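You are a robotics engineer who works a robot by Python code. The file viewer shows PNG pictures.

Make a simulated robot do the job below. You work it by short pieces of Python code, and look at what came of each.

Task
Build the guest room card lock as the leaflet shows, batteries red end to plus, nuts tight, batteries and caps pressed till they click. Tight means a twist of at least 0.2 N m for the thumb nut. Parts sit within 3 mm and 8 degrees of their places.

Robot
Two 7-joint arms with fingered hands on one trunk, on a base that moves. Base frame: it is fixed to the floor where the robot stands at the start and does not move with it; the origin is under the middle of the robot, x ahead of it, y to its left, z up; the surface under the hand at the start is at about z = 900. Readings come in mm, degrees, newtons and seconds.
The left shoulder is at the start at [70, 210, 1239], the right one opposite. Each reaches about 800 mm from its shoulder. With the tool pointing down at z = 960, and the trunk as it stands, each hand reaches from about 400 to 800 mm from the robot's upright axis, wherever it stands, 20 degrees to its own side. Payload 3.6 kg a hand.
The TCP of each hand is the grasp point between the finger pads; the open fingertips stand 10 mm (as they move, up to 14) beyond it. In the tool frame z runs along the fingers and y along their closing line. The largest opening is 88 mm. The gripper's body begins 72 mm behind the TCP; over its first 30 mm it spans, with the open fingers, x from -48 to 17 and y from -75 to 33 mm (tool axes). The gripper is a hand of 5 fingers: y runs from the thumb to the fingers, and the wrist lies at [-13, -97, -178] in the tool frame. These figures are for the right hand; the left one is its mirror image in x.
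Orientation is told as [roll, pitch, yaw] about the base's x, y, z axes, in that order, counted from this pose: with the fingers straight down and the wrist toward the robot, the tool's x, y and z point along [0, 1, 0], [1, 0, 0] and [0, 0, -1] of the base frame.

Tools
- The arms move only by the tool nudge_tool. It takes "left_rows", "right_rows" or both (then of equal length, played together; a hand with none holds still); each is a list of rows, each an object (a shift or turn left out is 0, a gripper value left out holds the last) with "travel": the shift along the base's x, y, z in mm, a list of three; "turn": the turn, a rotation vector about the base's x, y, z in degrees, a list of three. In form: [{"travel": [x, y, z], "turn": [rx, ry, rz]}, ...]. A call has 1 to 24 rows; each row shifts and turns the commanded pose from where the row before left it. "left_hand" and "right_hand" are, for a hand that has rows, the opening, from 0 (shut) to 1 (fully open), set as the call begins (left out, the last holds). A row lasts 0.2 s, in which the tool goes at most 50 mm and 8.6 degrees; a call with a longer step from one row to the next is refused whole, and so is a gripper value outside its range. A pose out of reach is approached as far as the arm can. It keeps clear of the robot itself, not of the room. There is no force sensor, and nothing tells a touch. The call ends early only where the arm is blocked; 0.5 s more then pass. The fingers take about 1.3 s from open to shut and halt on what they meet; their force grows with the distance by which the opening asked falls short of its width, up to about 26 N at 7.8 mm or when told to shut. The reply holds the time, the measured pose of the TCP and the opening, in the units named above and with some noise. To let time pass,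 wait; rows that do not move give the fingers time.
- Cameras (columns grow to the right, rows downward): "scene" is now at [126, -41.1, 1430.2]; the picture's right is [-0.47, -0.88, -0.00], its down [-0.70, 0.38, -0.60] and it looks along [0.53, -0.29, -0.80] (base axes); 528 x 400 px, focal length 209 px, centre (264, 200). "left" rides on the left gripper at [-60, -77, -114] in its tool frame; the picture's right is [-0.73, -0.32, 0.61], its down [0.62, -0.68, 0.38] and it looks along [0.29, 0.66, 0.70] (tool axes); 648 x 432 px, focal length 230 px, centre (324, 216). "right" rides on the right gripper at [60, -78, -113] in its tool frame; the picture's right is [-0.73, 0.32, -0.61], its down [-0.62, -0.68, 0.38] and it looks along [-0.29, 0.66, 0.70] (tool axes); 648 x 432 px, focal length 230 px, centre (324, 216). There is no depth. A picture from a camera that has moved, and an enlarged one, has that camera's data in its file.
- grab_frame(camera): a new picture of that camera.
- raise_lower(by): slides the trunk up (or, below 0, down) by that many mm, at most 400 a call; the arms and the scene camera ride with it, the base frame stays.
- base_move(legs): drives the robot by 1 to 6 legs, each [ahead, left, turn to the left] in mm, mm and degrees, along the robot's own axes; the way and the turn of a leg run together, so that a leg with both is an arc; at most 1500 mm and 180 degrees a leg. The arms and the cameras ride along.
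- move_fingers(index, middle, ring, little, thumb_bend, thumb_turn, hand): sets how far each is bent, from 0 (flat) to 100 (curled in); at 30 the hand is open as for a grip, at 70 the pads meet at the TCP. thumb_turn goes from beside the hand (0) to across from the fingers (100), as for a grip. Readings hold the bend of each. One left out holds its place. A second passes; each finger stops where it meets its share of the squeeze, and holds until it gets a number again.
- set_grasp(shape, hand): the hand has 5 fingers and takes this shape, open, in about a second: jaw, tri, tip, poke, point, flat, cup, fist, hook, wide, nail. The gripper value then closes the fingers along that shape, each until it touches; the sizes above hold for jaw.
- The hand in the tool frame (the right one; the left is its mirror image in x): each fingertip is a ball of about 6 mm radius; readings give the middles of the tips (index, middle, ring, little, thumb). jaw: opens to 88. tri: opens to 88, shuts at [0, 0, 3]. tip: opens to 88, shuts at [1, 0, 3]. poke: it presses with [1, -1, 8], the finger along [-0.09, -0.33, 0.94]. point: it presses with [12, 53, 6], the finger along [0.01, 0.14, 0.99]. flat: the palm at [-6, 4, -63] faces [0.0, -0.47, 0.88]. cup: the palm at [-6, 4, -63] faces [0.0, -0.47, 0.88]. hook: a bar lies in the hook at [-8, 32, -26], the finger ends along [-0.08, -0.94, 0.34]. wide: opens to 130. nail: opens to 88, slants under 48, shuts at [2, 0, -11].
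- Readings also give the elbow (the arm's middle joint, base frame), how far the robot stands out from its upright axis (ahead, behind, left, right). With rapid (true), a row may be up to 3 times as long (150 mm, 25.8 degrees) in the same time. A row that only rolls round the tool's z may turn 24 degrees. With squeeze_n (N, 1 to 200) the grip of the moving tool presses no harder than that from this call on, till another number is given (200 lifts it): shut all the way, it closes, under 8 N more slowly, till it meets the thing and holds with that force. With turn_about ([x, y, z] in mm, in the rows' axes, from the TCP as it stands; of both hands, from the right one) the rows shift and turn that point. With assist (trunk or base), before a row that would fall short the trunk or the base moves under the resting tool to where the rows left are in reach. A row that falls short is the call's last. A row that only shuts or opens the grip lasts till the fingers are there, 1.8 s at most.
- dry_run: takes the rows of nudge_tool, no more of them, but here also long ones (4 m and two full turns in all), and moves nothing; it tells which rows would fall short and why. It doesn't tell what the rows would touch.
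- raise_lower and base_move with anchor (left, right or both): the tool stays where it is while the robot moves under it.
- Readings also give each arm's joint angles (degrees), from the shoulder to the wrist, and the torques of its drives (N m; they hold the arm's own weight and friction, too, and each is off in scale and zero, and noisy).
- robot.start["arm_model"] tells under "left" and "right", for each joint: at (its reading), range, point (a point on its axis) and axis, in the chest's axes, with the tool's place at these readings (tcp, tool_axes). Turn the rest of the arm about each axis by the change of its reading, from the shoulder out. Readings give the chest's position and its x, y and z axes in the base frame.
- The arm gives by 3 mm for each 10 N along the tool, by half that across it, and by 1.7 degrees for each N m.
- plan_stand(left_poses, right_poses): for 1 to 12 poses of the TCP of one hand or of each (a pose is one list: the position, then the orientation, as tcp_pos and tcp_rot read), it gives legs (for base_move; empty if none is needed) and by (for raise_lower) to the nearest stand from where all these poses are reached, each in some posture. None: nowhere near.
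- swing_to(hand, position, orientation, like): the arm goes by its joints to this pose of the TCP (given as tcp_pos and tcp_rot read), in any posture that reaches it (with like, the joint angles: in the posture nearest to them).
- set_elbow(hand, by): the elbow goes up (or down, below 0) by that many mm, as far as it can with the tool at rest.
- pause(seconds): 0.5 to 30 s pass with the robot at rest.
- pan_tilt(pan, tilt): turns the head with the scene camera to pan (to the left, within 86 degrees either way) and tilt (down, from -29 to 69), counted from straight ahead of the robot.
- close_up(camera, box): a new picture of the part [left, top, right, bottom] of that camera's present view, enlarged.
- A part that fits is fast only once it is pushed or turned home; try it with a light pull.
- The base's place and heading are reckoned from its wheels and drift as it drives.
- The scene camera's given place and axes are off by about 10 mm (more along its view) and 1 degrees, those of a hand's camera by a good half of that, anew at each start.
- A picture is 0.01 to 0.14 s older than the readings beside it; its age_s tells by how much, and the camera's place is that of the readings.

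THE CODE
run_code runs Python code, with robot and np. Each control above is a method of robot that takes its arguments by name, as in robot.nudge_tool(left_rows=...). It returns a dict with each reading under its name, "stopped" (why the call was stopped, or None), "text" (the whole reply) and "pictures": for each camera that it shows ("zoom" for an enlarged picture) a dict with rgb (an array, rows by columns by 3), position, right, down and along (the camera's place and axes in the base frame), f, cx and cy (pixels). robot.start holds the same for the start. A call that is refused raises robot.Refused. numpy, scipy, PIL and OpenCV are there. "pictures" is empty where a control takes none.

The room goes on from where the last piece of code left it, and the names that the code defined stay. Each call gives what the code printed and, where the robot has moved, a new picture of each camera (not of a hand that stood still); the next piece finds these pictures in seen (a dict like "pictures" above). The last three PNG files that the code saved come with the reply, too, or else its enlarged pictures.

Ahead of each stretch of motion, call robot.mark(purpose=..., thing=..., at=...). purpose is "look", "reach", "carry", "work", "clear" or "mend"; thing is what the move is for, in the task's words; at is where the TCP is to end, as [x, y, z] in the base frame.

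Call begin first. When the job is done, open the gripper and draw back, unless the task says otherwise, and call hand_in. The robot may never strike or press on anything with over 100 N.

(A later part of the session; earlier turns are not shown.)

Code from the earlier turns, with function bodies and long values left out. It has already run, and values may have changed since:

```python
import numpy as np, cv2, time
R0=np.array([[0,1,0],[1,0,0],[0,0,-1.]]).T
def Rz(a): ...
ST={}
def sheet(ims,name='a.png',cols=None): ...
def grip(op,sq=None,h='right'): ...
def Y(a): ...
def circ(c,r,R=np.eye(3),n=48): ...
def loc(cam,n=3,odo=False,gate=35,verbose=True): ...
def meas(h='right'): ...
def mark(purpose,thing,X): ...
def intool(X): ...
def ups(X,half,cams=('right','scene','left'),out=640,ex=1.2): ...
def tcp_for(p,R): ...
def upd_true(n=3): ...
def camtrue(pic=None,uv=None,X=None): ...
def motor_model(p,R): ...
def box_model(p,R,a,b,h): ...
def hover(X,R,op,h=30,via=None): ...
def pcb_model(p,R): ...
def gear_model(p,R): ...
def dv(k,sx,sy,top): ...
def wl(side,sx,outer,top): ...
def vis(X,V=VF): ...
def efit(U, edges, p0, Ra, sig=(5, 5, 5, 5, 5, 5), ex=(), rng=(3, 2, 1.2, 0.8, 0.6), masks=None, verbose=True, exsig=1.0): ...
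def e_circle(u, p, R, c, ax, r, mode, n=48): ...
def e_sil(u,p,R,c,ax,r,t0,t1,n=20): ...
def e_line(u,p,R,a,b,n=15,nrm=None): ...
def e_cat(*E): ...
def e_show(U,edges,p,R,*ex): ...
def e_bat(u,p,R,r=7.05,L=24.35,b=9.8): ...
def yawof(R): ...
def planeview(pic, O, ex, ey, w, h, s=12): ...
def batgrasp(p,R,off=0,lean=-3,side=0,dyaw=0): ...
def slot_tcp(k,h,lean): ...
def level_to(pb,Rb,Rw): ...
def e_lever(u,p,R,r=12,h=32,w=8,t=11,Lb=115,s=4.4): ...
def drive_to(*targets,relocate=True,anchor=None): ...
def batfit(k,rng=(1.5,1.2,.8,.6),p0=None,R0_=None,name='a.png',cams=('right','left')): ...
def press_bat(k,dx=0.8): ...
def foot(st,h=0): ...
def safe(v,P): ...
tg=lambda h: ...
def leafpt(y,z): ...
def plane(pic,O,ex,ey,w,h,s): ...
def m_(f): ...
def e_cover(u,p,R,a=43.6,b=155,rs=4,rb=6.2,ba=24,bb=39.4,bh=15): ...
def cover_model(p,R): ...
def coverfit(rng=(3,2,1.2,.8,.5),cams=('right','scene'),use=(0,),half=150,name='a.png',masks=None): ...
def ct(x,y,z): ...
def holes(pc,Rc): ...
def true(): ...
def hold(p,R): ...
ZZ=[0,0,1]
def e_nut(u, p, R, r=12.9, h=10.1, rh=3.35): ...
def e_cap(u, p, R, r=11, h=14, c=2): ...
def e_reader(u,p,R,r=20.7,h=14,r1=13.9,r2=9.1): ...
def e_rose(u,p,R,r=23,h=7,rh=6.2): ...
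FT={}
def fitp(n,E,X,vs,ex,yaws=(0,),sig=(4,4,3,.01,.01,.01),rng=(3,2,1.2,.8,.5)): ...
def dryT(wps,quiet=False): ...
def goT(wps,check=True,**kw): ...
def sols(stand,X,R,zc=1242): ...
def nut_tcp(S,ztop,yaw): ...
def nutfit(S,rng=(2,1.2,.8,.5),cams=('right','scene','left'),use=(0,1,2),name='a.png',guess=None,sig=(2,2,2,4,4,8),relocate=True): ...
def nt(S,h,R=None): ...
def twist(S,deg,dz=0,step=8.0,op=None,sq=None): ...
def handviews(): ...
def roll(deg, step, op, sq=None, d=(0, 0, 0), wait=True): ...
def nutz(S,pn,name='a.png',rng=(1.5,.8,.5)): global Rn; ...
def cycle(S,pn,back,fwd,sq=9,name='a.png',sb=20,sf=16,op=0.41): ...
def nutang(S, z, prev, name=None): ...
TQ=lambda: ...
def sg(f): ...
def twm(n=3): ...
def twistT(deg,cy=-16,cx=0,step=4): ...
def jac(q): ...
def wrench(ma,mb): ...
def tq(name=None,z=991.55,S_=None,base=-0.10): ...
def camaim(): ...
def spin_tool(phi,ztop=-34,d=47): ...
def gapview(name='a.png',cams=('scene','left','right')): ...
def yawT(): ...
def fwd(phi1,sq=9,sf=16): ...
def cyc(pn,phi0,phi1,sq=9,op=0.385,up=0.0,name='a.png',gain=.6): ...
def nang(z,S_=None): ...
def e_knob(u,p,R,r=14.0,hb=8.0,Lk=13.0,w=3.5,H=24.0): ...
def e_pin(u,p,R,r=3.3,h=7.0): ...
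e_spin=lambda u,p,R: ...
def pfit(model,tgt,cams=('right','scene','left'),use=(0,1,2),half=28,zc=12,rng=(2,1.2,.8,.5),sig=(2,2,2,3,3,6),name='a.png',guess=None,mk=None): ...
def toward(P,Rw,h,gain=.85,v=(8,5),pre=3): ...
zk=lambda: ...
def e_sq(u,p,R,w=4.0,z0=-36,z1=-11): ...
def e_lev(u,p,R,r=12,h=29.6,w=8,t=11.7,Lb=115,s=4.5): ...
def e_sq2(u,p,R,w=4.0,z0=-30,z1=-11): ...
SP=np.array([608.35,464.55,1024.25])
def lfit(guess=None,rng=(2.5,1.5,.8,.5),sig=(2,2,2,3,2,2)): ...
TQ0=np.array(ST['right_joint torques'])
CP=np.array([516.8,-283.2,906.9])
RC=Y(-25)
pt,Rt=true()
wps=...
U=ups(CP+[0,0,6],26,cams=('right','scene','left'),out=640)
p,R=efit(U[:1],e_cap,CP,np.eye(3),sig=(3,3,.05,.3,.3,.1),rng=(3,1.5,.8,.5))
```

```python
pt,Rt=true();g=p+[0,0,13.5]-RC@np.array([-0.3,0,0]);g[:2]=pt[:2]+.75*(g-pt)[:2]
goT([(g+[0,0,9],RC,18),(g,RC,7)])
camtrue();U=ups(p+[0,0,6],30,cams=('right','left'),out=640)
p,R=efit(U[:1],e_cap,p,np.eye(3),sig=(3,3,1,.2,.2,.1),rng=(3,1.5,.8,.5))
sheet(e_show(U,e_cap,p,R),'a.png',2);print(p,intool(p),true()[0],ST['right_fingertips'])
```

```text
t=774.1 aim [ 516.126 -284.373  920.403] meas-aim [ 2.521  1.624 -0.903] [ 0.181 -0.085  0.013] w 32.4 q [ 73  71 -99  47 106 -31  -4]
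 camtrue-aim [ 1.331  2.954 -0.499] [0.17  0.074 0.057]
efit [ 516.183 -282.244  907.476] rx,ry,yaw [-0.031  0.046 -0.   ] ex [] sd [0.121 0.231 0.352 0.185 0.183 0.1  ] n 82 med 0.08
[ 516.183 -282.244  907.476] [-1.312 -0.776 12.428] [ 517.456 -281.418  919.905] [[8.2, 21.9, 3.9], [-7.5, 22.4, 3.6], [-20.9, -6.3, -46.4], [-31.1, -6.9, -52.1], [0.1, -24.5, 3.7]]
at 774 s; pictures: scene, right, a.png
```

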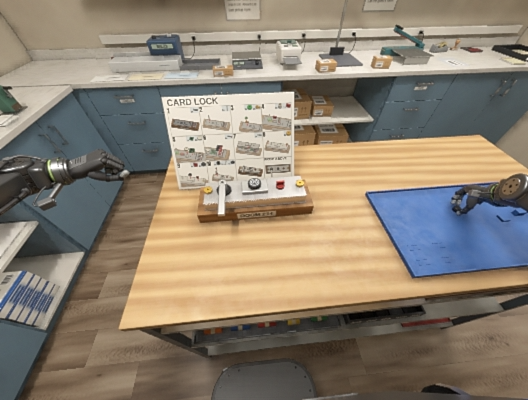

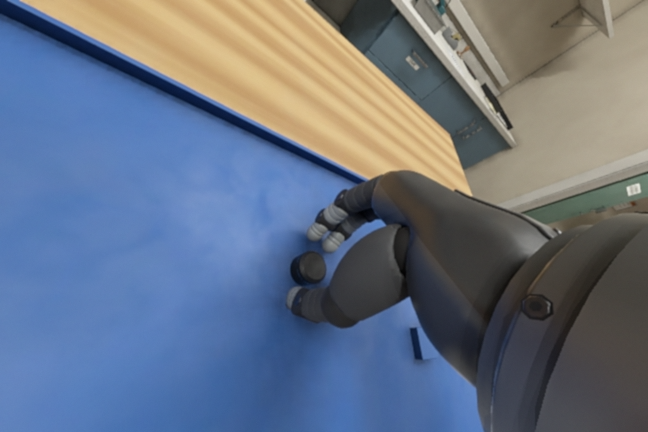

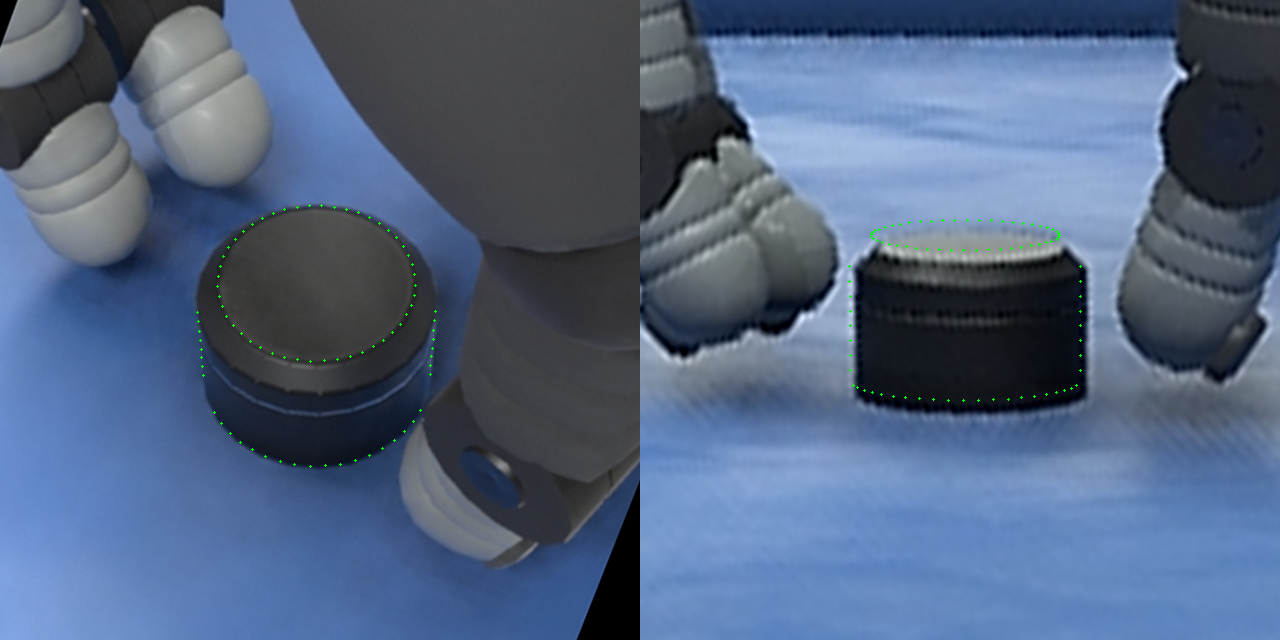

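```python
grip(0,10)
mark('carry','small cap',SP+[0,0,5])
pt,Rt=true()
goT([(pt+[0,0,14],Rt,10),(pt+[2,12,40],Rt,24)])
camtrue();pt2,Rt2=true()
U=ups(pt2+[0,0,-6],28,cams=('right','scene','left'),out=640)
p,R=efit(U[:1],e_cap,pt2+[0,0,-12.6],np.eye(3),sig=(3,3,.7,3,3,.1),rng=(2.5,1.5,.8,.5))
sheet(e_show(U,e_cap,p,R),'a.png',3);print(p,intool(p),R[:,2]);hold(p,R)
```

```text
grip w 16.5 tips [[7.6, 12.3, 3.6], [-6.8, 14.7, 2.9], [-20.2, -5.5, -51.5], [-29.6, -7.2, -56.0], [-0.1, -13.7, 1.9]] err [-0.919 -0.929  1.285]
t=777.1 aim [ 519.456 -269.418  959.905] meas-aim [ 1.536  1.11  -0.705] [ 0.012 -0.159 -0.045] w 15.8 q [ 80  76 -99  56  95 -36   7]
 camtrue-aim [ 2.356  1.968 -1.724] [-0.025 -0.049 -0.077]
efit [ 521.468 -270.04   945.803] rx,ry,yaw [-1.754  2.137 -0.033] ex [] sd [0.187 0.27  0.386 0.49  0.567 0.1  ] n 70 med 0.09
[ 521.468 -270.04   945.803] [-2.518  0.802 12.371] [0.037 0.031 0.999]
at 777 s; pictures: scene, right, a.png
```

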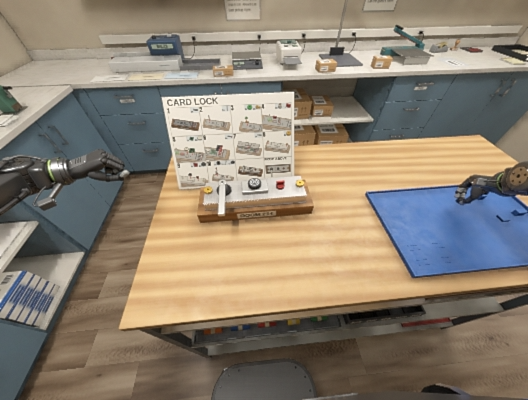

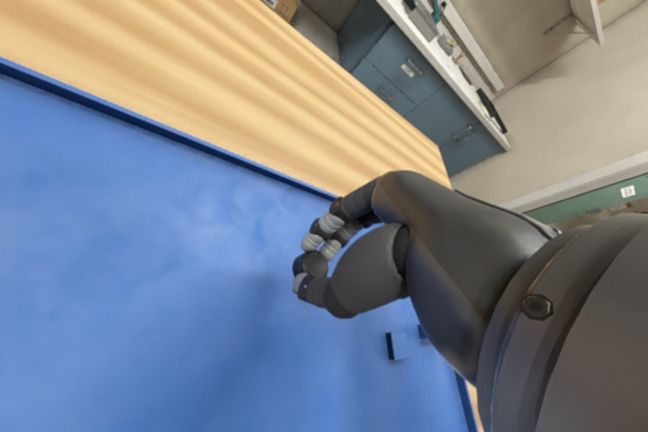

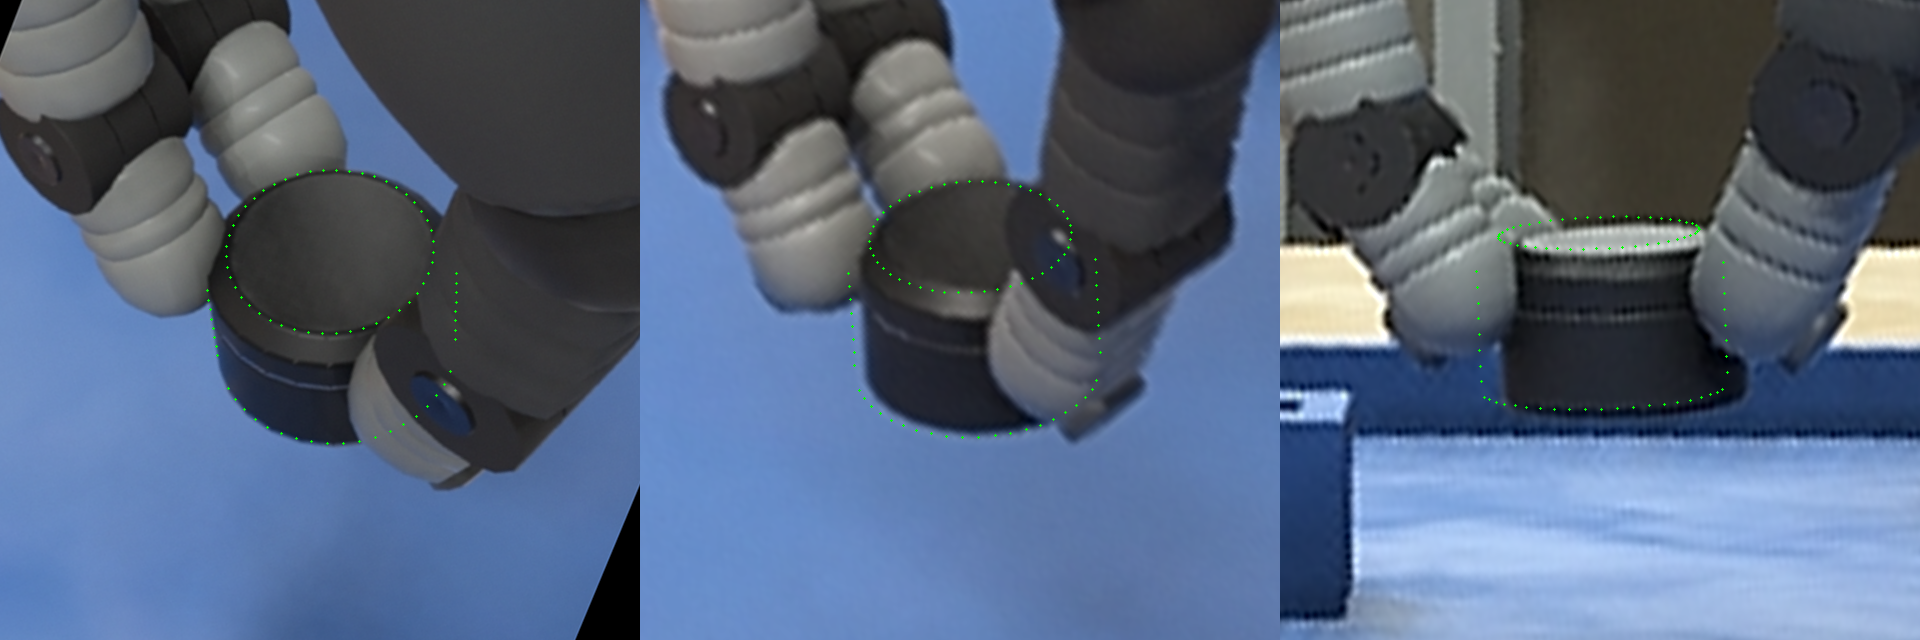

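```python
loc('left',3,verbose=False);loc('scene',3,verbose=False)
U=ups(SP-[0,0,5],14,cams=('scene','left'),out=640)
e_tip=lambda u,p,R: e_cat(e_sil(u,p,R,[0,0,0],ZZ,3.0,1.5,6.8,8),e_circle(u,p,R,[0,0,7.6],ZZ,2.7,1,24))
ps,_=efit(U,e_tip,SP-[0,0,8.1],np.eye(3),sig=(2,2,.3,.1,.1,.1),rng=(1.0,.7,.5))
sheet(e_show(U,e_tip,ps,np.eye(3)),'b.png',2)
SP=np.r_[ps[:2],1024.25];mkS=[circ(SP,3)];print(SP)
g,RP=tcp_for(SP+[0,0,6],Rz(75));print(g,yawof(RP@R0.T))
wps=[(np.array([530,-110,1010.]),Y(-12),42),(np.array([575,220,1060.]),Y(25),48),(np.array([603,425,1072.]),RP,35),(g+[0,-1,16],RP,20),(g,RP,9)]
goT(wps)
p,R=pfit(e_cap,SP,half=26,zc=4,sig=(2,2,2,3,3,.1),mk=mkS);hold(p,R)
```

```text
efit [ 607.731  464.893 1016.242] rx,ry,yaw [-0.005  0.001  0.   ] ex [] sd [0.061 0.06  0.071 0.1   0.1   0.1  ] n 80 med 0.13
[ 607.731  464.893 1024.25 ]
[ 605.566  465.35  1042.705] 49.95849489976651
t=783.0 aim [ 605.566  465.35  1042.705] meas-aim [ 0.598  0.379 -0.005] [-0.005 -0.144  0.152] w 14.9 q [ 90  12 -94  72  86 -48  12]
 loc right n 328 / 476 near 314 d [-0.535 -0.14  -0.061] [-0.03   0.07   0.024] sd 0.09
 true-aim [0.241 0.68  0.541] [ 0.007 -0.153  0.031]
efit [ 608.865  465.108 1029.973] rx,ry,yaw [ 0.705 -0.236 75.03 ] ex [] sd [0.06  0.057 0.036 0.261 0.262 0.1  ] n 222 med 0.10
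part-target [1.134 0.215 5.723] axis [ 0.011 -0.007  1.   ] in tool [-3.513  0.979 13.155]
at 783 s; pictures: scene, right, b.png, a.png
```

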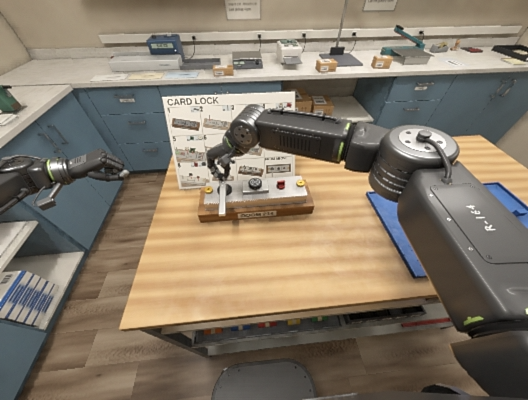

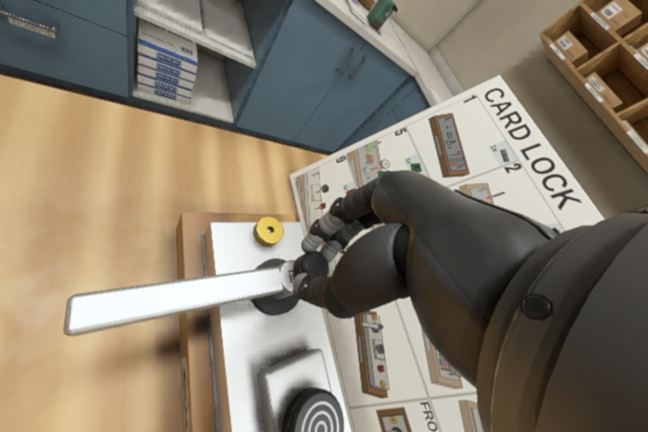

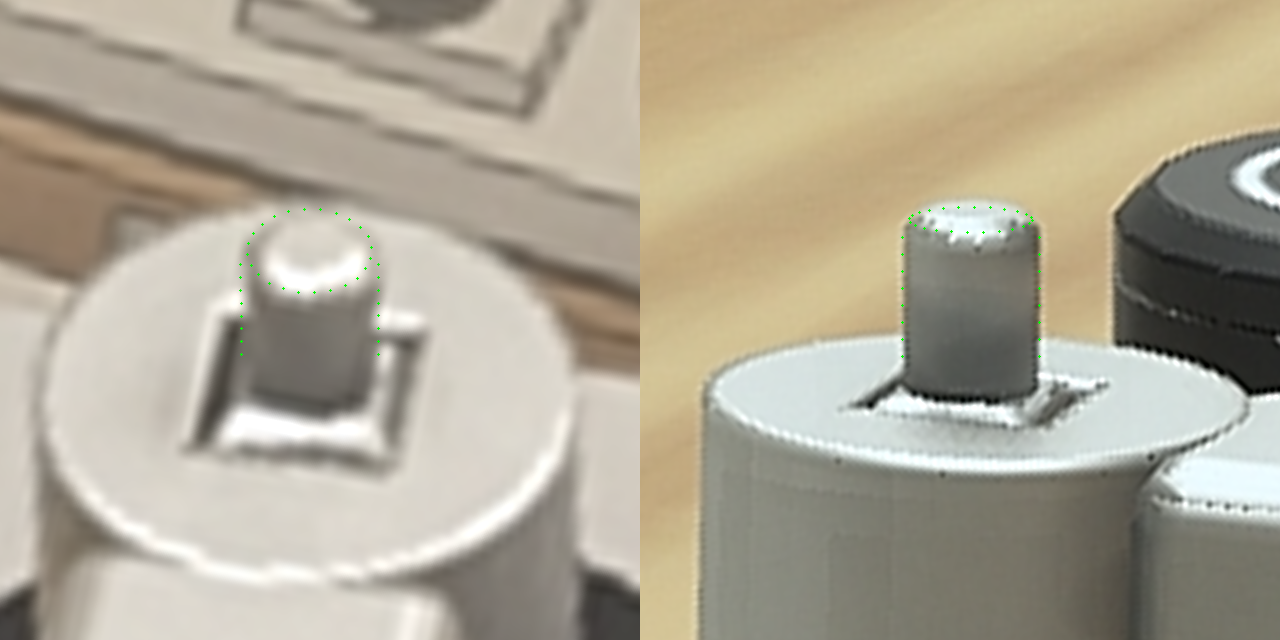

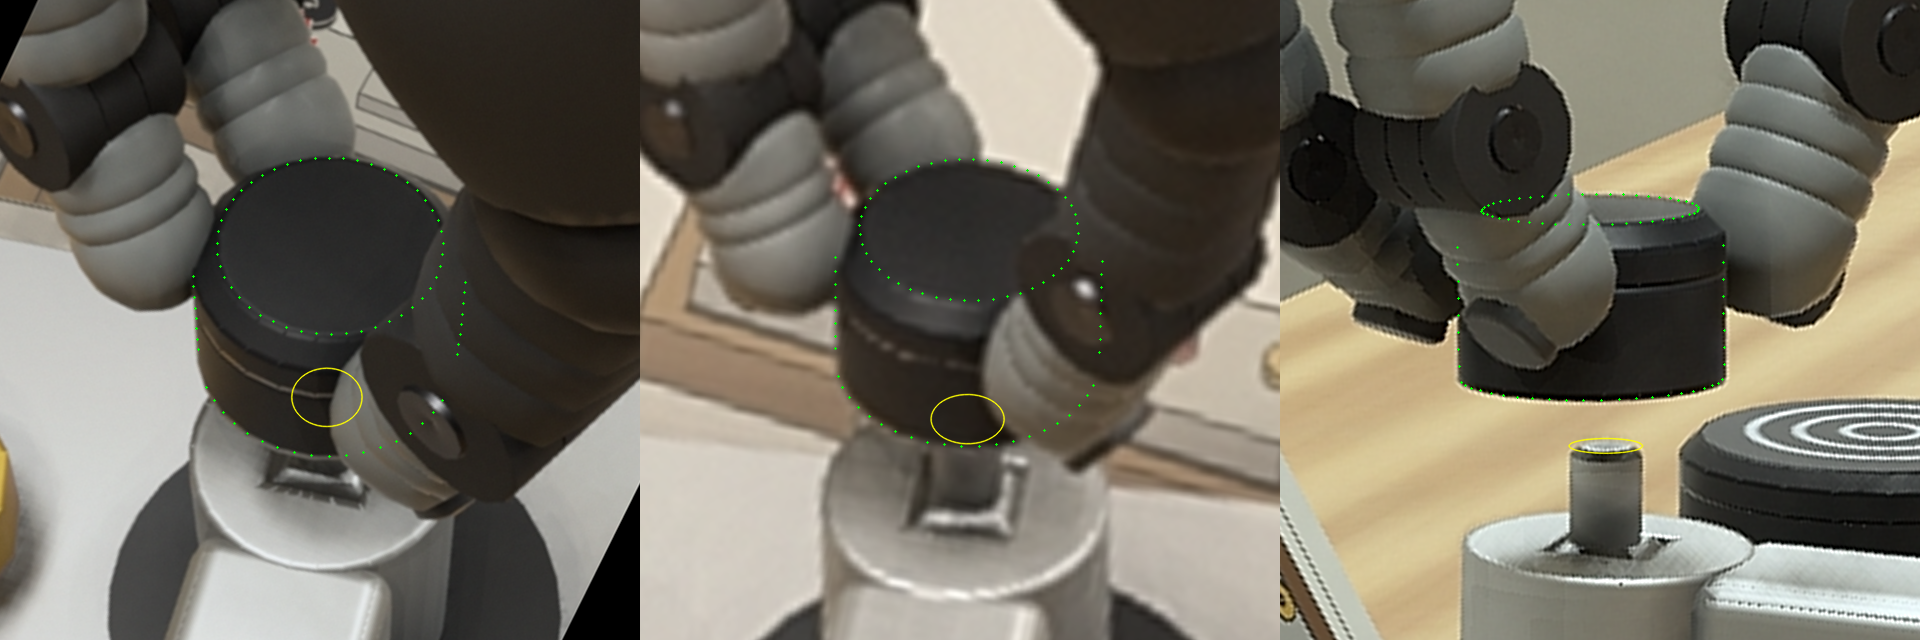

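```python
pt,Rt=true();d=(SP-p)*.8;d[2]=-4.5
goT([(pt+d*[1,1,.5],Rt,5),(pt+d,Rt,3)])
p,R=pfit(e_cap,SP,half=26,zc=4,sig=(2,2,2,3,3,.1),mk=mkS,rng=(1.5,.8,.5));hold(p,R);TQ0=np.array(ST['right_joint torques'])
```

```text
t=783.9 aim [ 604.899  465.857 1038.746] meas-aim [ 0.456 -1.78   0.554] [-0.012  0.008  0.121] w 14.9 q [ 90  13 -95  72  86 -47  12]
 loc right n 330 / 454 near 318 d [ 0.281 -0.016  0.105] [-0.04   0.02   0.022] sd 0.11
 true-aim [-0.056 -2.045  0.922] [0.016 0.031 0.008]
efit [ 607.947  462.91  1026.311] rx,ry,yaw [ 1.132 -0.131 75.04 ] ex [] sd [0.06  0.056 0.036 0.253 0.257 0.1  ] n 216 med 0.08
part-target [ 0.216 -1.983  2.061] axis [ 0.018 -0.007  1.   ] in tool [-3.547  1.022 13.237]
at 784 s; pictures: scene, right, a.png
```

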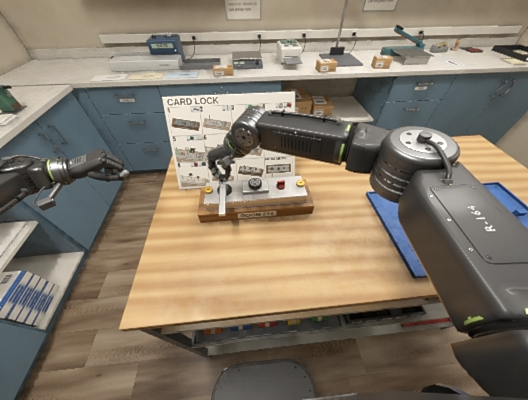

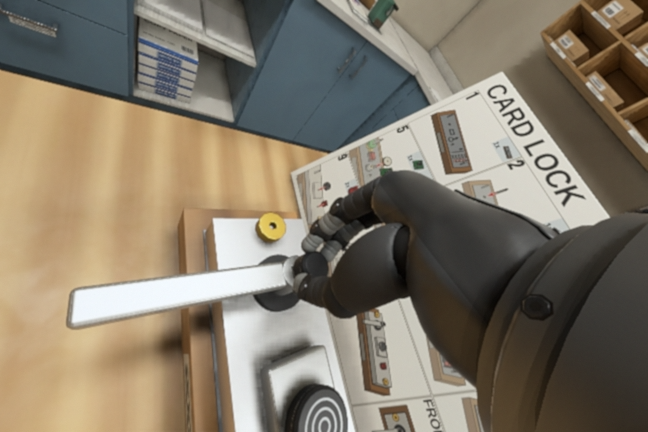

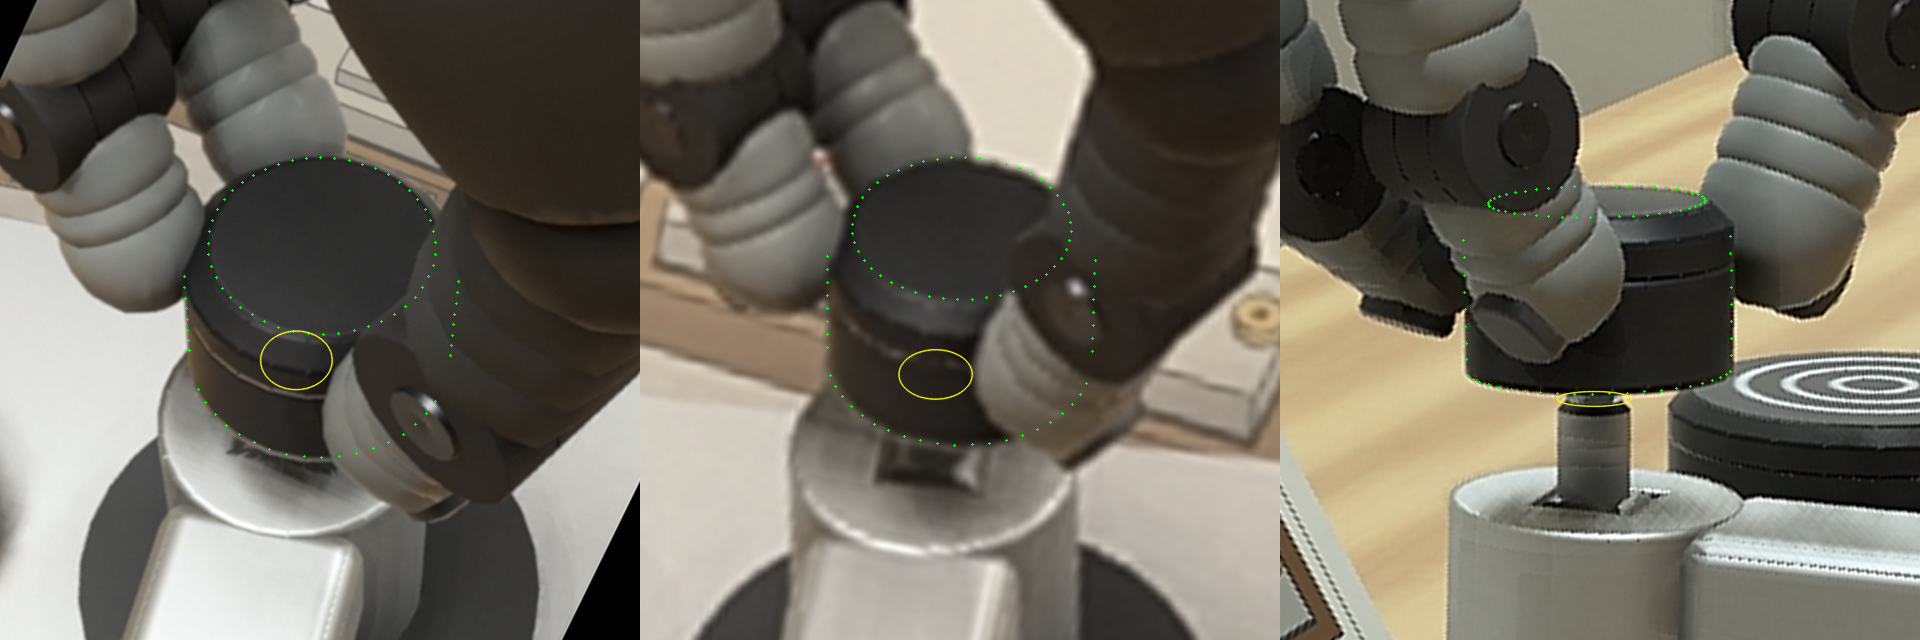

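```python
pt,Rt=true()
goT([(pt+[-.1,1.2,-1.0],Rt,3)])
p,R=pfit(e_cap,SP,half=26,zc=4,sig=(2,2,2,3,3,.1),mk=mkS,rng=(1.5,.8,.5));hold(p,R);TQ0=np.array(ST['right_joint torques'])
```

```text
t=784.6 aim [ 604.743  465.012 1038.667] meas-aim [ 0.25   0.738 -1.867] [-0.029 -0.023  0.113] w 14.9 q [ 90  13 -95  72  86 -47  12]
 loc right n 317 / 461 near 307 d [ 0.691 -0.414 -0.92 ] [-0.026 -0.103 -0.033] sd 0.1
 true-aim [ 0.247  0.018 -1.366] [-0.021  0.015  0.026]
efit [ 608.124  464.228 1024.056] rx,ry,yaw [ 1.155 -0.053 75.068] ex [] sd [0.058 0.055 0.037 0.255 0.262 0.1  ] n 221 med 0.07
part-target [ 0.393 -0.664 -0.194] axis [ 0.019 -0.006  1.   ] in tool [-3.501  1.126 13.13 ]
at 785 s; pictures: scene, a.png
```

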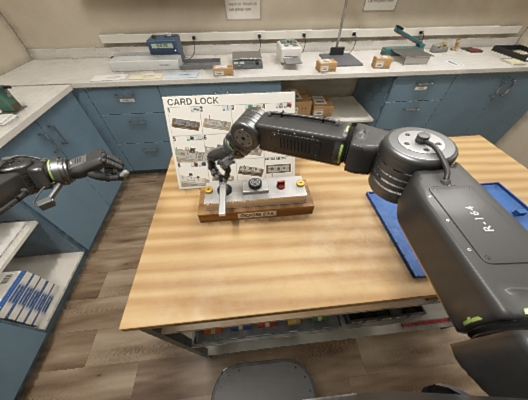

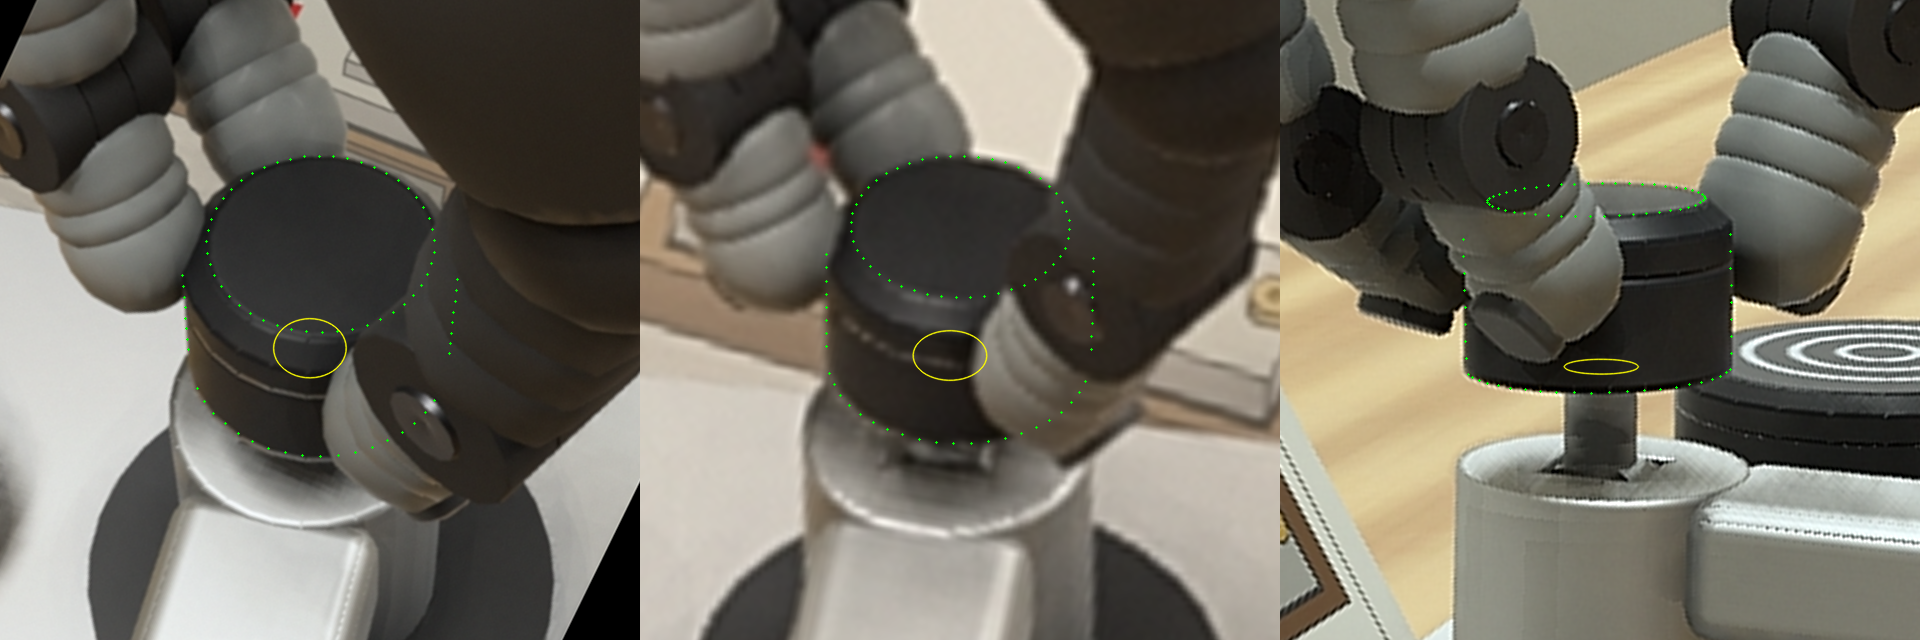

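```python
pt,Rt=true()
goT([(pt+[-.3,.55,-0.5],Rt,3),(pt+[-.3,.55,-5.0],Rt,2.5)])
p,R=pfit(e_cap,SP,half=26,zc=4,sig=(2,2,2,3,3,.1),mk=mkS,rng=(2.5,1.5,.8,.5));print(np.array(ST['right_joint torques'])-TQ0)
```

```text
t=785.6 aim [ 604.69   465.58  1032.301] meas-aim [-0.424  0.133  1.699] [-0.008 -0.038  0.086] w 14.9 q [ 89  12 -95  72  86 -47  12]
 loc right n 338 / 481 near 322 d [ 0.883 -0.262  0.355] [-0.081 -0.039 -0.045] sd 0.08
 true-aim [-0.536 -0.457  1.497] [ 0.007 -0.009 -0.016]
efit [ 606.965  464.29  1020.513] rx,ry,yaw [ 2.01  -0.632 75.036] ex [] sd [0.06  0.059 0.037 0.265 0.268 0.1  ] n 220 med 0.10
part-target [-0.766 -0.603 -3.737] axis [ 0.031 -0.02   0.999] in tool [-3.274  0.891 13.175]
[-1.26 -1.01  0.14 -0.23 -0.09  0.01  0.  ]
at 786 s; pictures: scene, right, a.png
```

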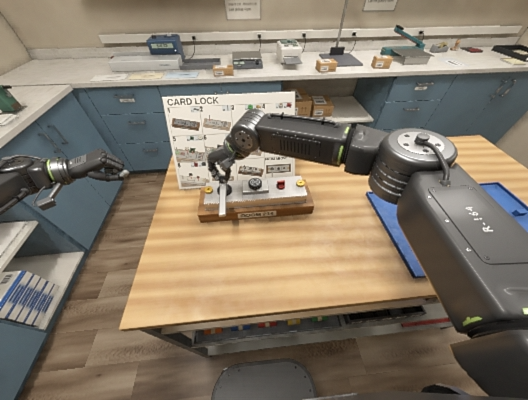

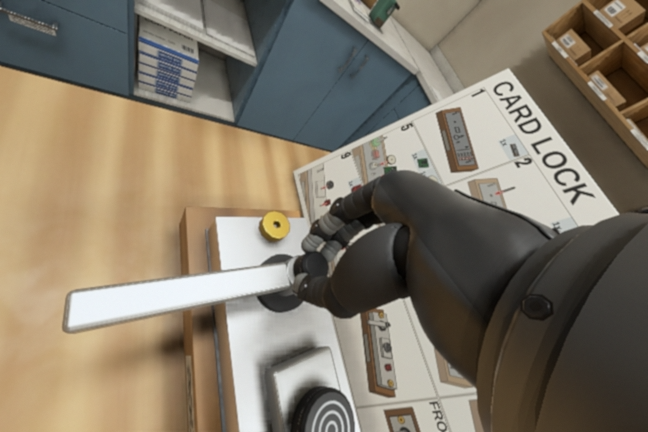

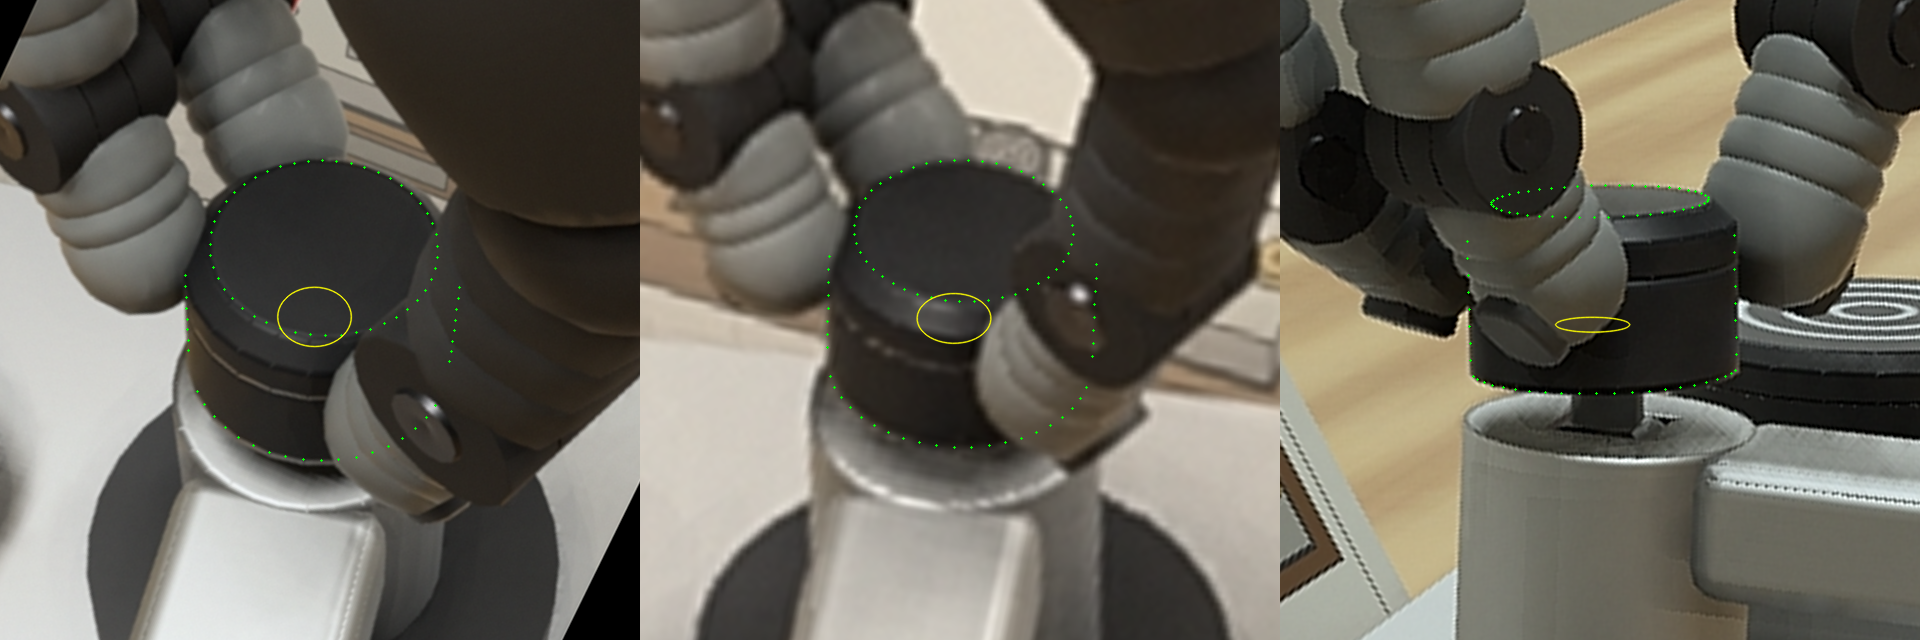

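```python
SC=np.r_[SP[:2],1016.2]
pt,Rt=true();mark('work','small cap: press home',pt-[0,0,6])
goT([(pt+[.9,.4,-2.5],Rt,2.5),(pt+[.9,.4,-9.0],Rt,2.5)])
p,R=pfit(e_cap,SC,half=26,zc=4,sig=(2,2,2,3,3,.1),mk=mkS,rng=(2.5,1.5,.8,.5),guess=(SC+[0,0,.5],Rz(75)));print(np.array(ST['right_joint torques'])-TQ0,ST['right_fingertips'])
```

```text
t=786.9 aim [ 605.055  465.523 1024.798] meas-aim [ 0.036 -0.056  4.602] [ 0.215 -0.222  0.103] w 15.9 q [ 88  12 -95  72  85 -46  12]
 loc right n 322 / 451 near 309 d [ 0.217 -0.83   0.838] [0.005 0.052 0.008] sd 0.09
 true-aim [-0.56   0.696  3.898] [ 0.108 -0.224  0.047]
efit [ 607.758  464.993 1017.522] rx,ry,yaw [-0.598 -0.199 75.001] ex [] sd [0.063 0.062 0.039 0.274 0.292 0.1  ] n 215 med 0.10
part-target [0.027 0.1   1.322] axis [-0.011 -0.001  1.   ] in tool [-3.761  0.878 11.05 ]
[-6.11  0.27 -2.02  0.26 -0.12 -0.74 -0.05] [[7.3, 11.1, 3.0], [-8.0, 14.3, 3.4], [-20.5, -4.5, -55.9], [-31.3, -5.2, -59.5], [-0.1, -13.7, 1.9]]
at 787 s; pictures: scene, right, a.png
```

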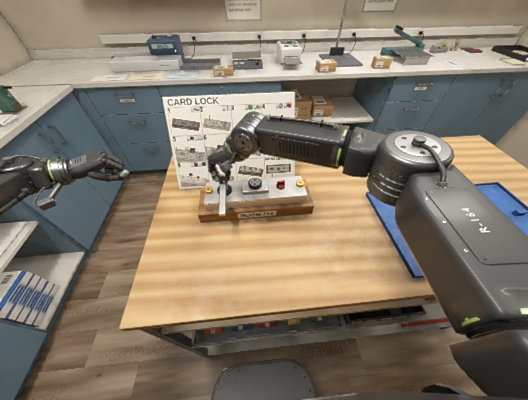

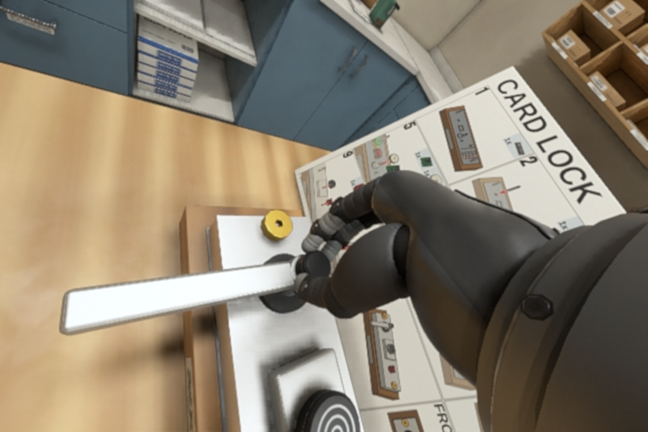

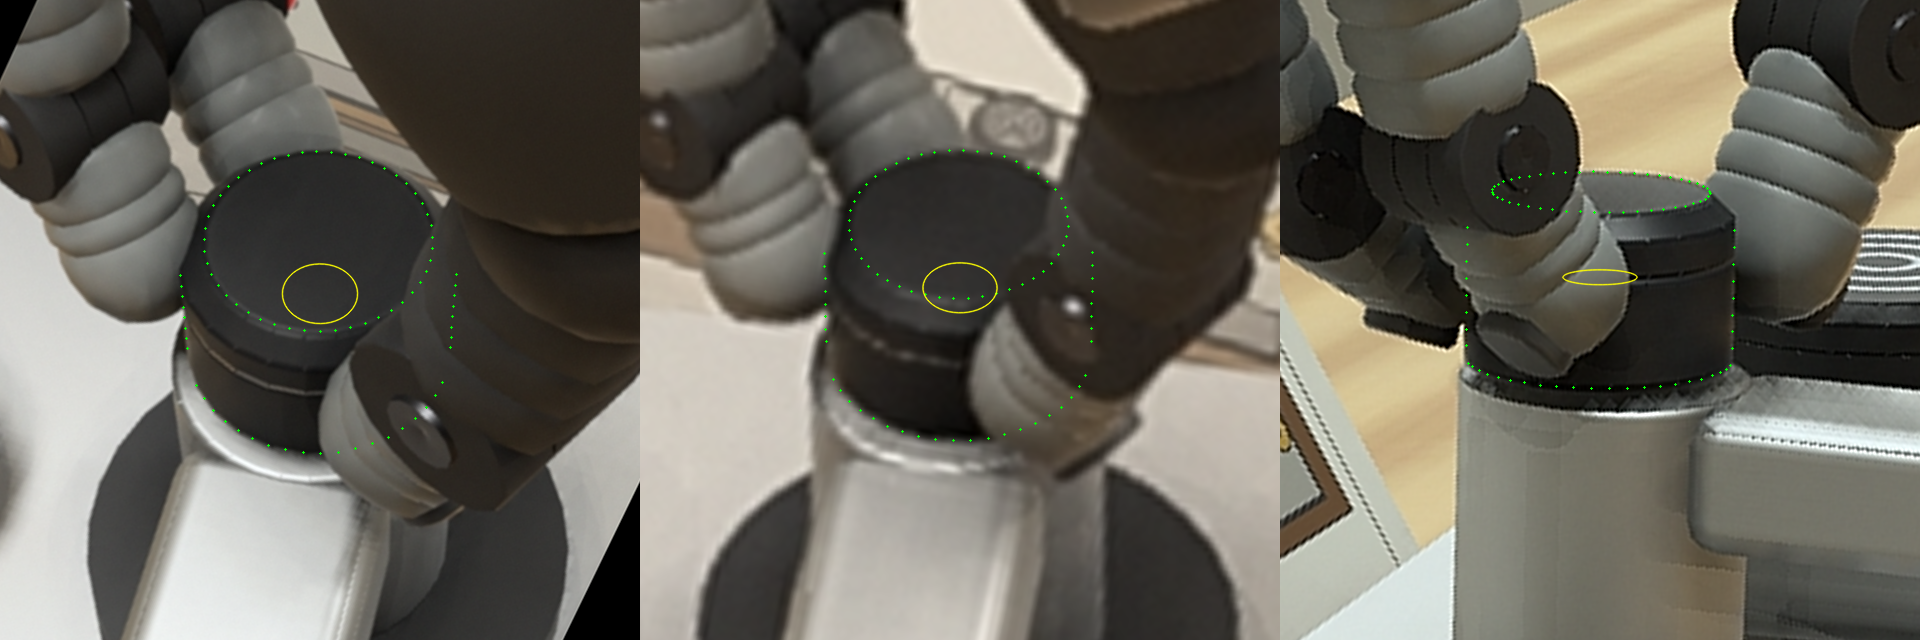

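```python
import inspect
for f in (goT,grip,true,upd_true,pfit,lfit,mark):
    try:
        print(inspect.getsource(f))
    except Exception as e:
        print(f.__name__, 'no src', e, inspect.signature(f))
print(true())
print(np.array(ST['right_joint torques'])-TQ0)
print([k for k in ST.keys()])
```

```text
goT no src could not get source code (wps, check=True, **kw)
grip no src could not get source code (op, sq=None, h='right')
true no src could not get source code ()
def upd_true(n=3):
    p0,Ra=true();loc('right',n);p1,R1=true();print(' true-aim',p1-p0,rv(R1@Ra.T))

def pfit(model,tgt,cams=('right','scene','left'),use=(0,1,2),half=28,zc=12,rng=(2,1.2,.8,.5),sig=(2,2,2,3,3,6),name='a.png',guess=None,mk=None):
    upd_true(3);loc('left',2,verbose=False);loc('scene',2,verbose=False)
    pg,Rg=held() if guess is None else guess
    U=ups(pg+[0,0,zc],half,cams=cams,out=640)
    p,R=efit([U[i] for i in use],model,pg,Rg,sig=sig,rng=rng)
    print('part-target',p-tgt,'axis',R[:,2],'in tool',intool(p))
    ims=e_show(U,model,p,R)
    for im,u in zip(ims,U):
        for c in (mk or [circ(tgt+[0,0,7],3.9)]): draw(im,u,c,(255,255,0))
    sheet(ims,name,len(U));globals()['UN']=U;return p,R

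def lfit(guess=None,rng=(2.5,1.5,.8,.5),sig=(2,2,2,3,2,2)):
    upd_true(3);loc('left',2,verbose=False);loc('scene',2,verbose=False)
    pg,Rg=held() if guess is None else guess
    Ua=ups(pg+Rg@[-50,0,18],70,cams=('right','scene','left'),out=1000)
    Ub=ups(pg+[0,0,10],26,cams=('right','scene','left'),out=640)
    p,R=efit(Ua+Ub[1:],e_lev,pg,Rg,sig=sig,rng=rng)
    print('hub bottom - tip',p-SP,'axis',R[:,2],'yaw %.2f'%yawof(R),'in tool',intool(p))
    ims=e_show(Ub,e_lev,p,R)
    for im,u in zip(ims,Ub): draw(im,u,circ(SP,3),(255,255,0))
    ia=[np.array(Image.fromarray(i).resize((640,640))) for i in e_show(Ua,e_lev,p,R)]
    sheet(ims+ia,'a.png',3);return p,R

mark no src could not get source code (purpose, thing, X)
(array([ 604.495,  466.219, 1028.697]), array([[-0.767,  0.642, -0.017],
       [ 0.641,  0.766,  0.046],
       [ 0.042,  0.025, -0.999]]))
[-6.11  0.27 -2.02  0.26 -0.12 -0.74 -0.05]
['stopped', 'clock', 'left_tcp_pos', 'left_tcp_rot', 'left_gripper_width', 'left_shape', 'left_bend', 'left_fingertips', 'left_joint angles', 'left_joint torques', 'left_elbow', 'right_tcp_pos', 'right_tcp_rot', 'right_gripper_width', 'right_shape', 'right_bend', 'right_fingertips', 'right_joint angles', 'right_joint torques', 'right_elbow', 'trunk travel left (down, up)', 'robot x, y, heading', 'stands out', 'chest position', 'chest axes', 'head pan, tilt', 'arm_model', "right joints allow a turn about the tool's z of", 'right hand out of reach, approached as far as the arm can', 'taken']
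at 787 s; pictures: none, as the robot has not moved
```

```python
p,R=pfit(e_cap,SC,half=26,zc=4,sig=(2,2,2,3,3,.1),mk=mkS,guess=(SC+[0,0,.5],Rz(75)))
print(p,true(),meas())
print(ST['right_gripper_width'],ST['right_fingertips'])
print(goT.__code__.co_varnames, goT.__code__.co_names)
```

```text
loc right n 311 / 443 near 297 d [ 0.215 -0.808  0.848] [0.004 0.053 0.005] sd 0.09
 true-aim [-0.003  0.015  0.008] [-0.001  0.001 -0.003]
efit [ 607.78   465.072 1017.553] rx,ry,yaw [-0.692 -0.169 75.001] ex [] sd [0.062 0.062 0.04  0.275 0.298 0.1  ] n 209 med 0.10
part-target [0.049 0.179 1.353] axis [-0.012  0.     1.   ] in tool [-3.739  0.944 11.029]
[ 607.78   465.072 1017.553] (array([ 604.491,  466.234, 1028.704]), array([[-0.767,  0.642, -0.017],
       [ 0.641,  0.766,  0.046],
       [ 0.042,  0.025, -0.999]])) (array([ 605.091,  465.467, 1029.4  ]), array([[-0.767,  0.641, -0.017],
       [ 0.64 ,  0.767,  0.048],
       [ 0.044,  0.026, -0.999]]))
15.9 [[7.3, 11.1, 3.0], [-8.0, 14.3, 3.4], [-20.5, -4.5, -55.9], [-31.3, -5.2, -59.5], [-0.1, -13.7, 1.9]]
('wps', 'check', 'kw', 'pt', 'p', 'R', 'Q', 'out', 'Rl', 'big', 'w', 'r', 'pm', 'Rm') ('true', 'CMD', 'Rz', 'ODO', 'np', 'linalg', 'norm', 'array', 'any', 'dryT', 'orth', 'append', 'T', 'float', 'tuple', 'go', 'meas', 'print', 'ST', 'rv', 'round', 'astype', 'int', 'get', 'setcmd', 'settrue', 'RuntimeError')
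at 787 s; pictures: a.png
```

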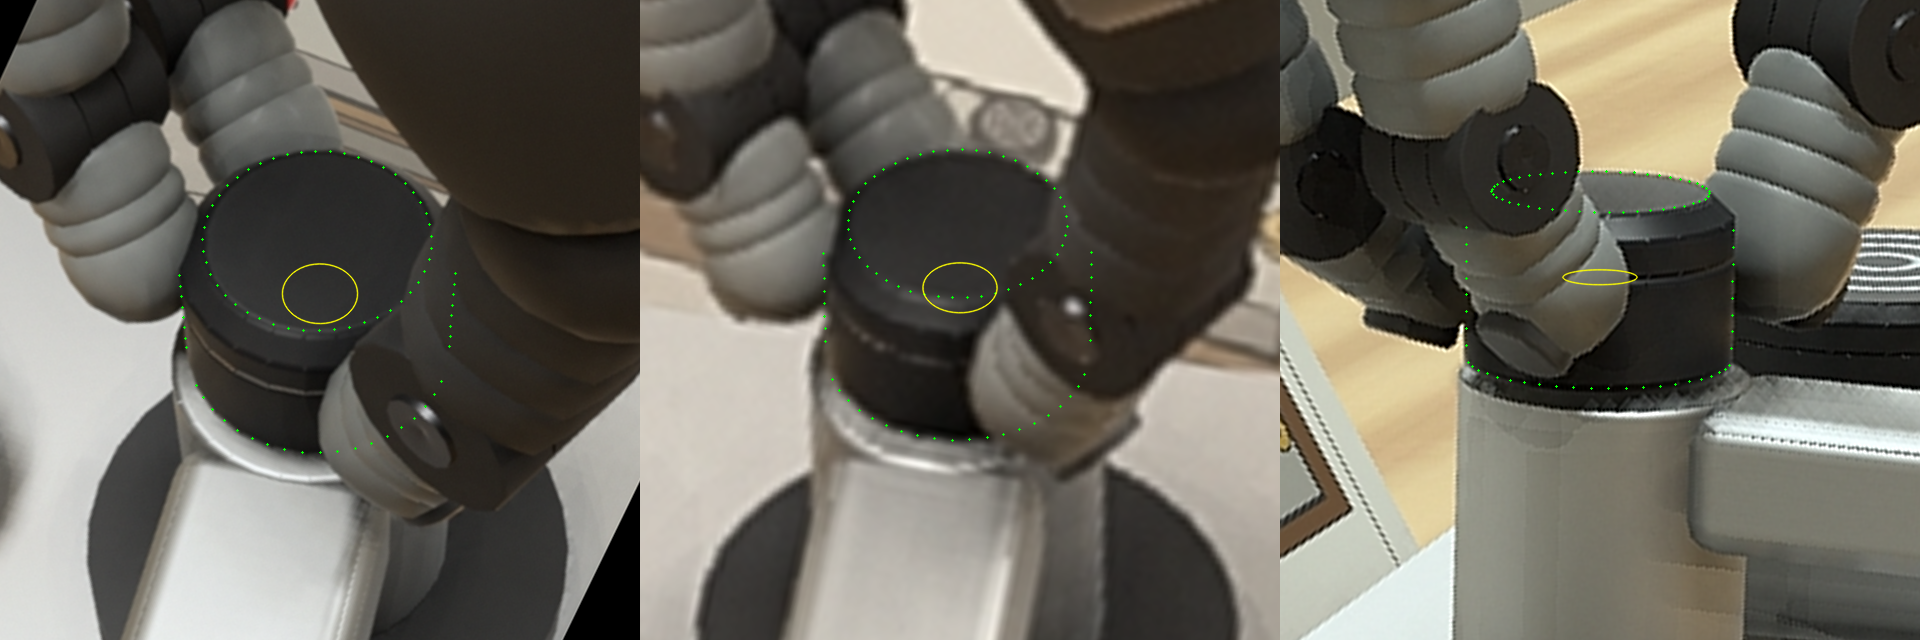

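```python
p0,R0=true()
mark('work','small cap',p0+[0,0,-1.5])
goT([(p0+[0,0,-0.3],R0,0.15),(p0+[0,0,-2.8],R0,1.0)],op=0,sq=16)
print(np.array(ST['right_joint torques'])-TQ0, ST['right_gripper_width'])
p,R=pfit(e_cap,SC,half=26,zc=4,sig=(2,2,2,3,3,.1),mk=mkS,guess=(SC+[0,0,.5],Rz(75)))
print(true()[0])
```

```text
t=788.0 aim [ 604.491  466.234 1025.904] meas-aim [0.181 0.146 0.096] [ 2.994 -0.31  50.135] w 14.1 q [ 88  12 -95  71  85 -46  12]
FELL SHORT clock: 788.0
left_tcp_pos: [860.4, 515.5, 1069.4]
left_tcp_rot: [4.1, -42.9, -90.0]
left_gripper_width: 0.1
left_shape: fist
left_bend: [100.0, 100.0, 100.0, 100.0, 86.0, 84.0]
left_fingertips: [[-4.9, -5.3, -47.4], [8.3, -6.3, -47.7], [21.4, -8.1, -53.0], [30.6, -8.2, -56.5], [-17.6, 15.1, -16.3]]
left_joint angles: [78.1, 58.9, -91.8, 56.5, -4.0, 68.3, 76.2]
left_joint torques: [12.54, 1.15, 4.7
Traceback (most recent call last):
  File "code305", line 3, in <module>
    goT([(p0+[0,0,-0.3],R0,0.15),(p0+[0,0,-2.8],R0,1.0)],op=0,sq=16)
    ~~~^^^^^^^^^^^^^^^^^^^^^^^^^^^^^^^^^^^^^^^^^^^^^^^^^^^^^^^^^^^^^
RuntimeError: short
at 788 s; pictures: scene
```

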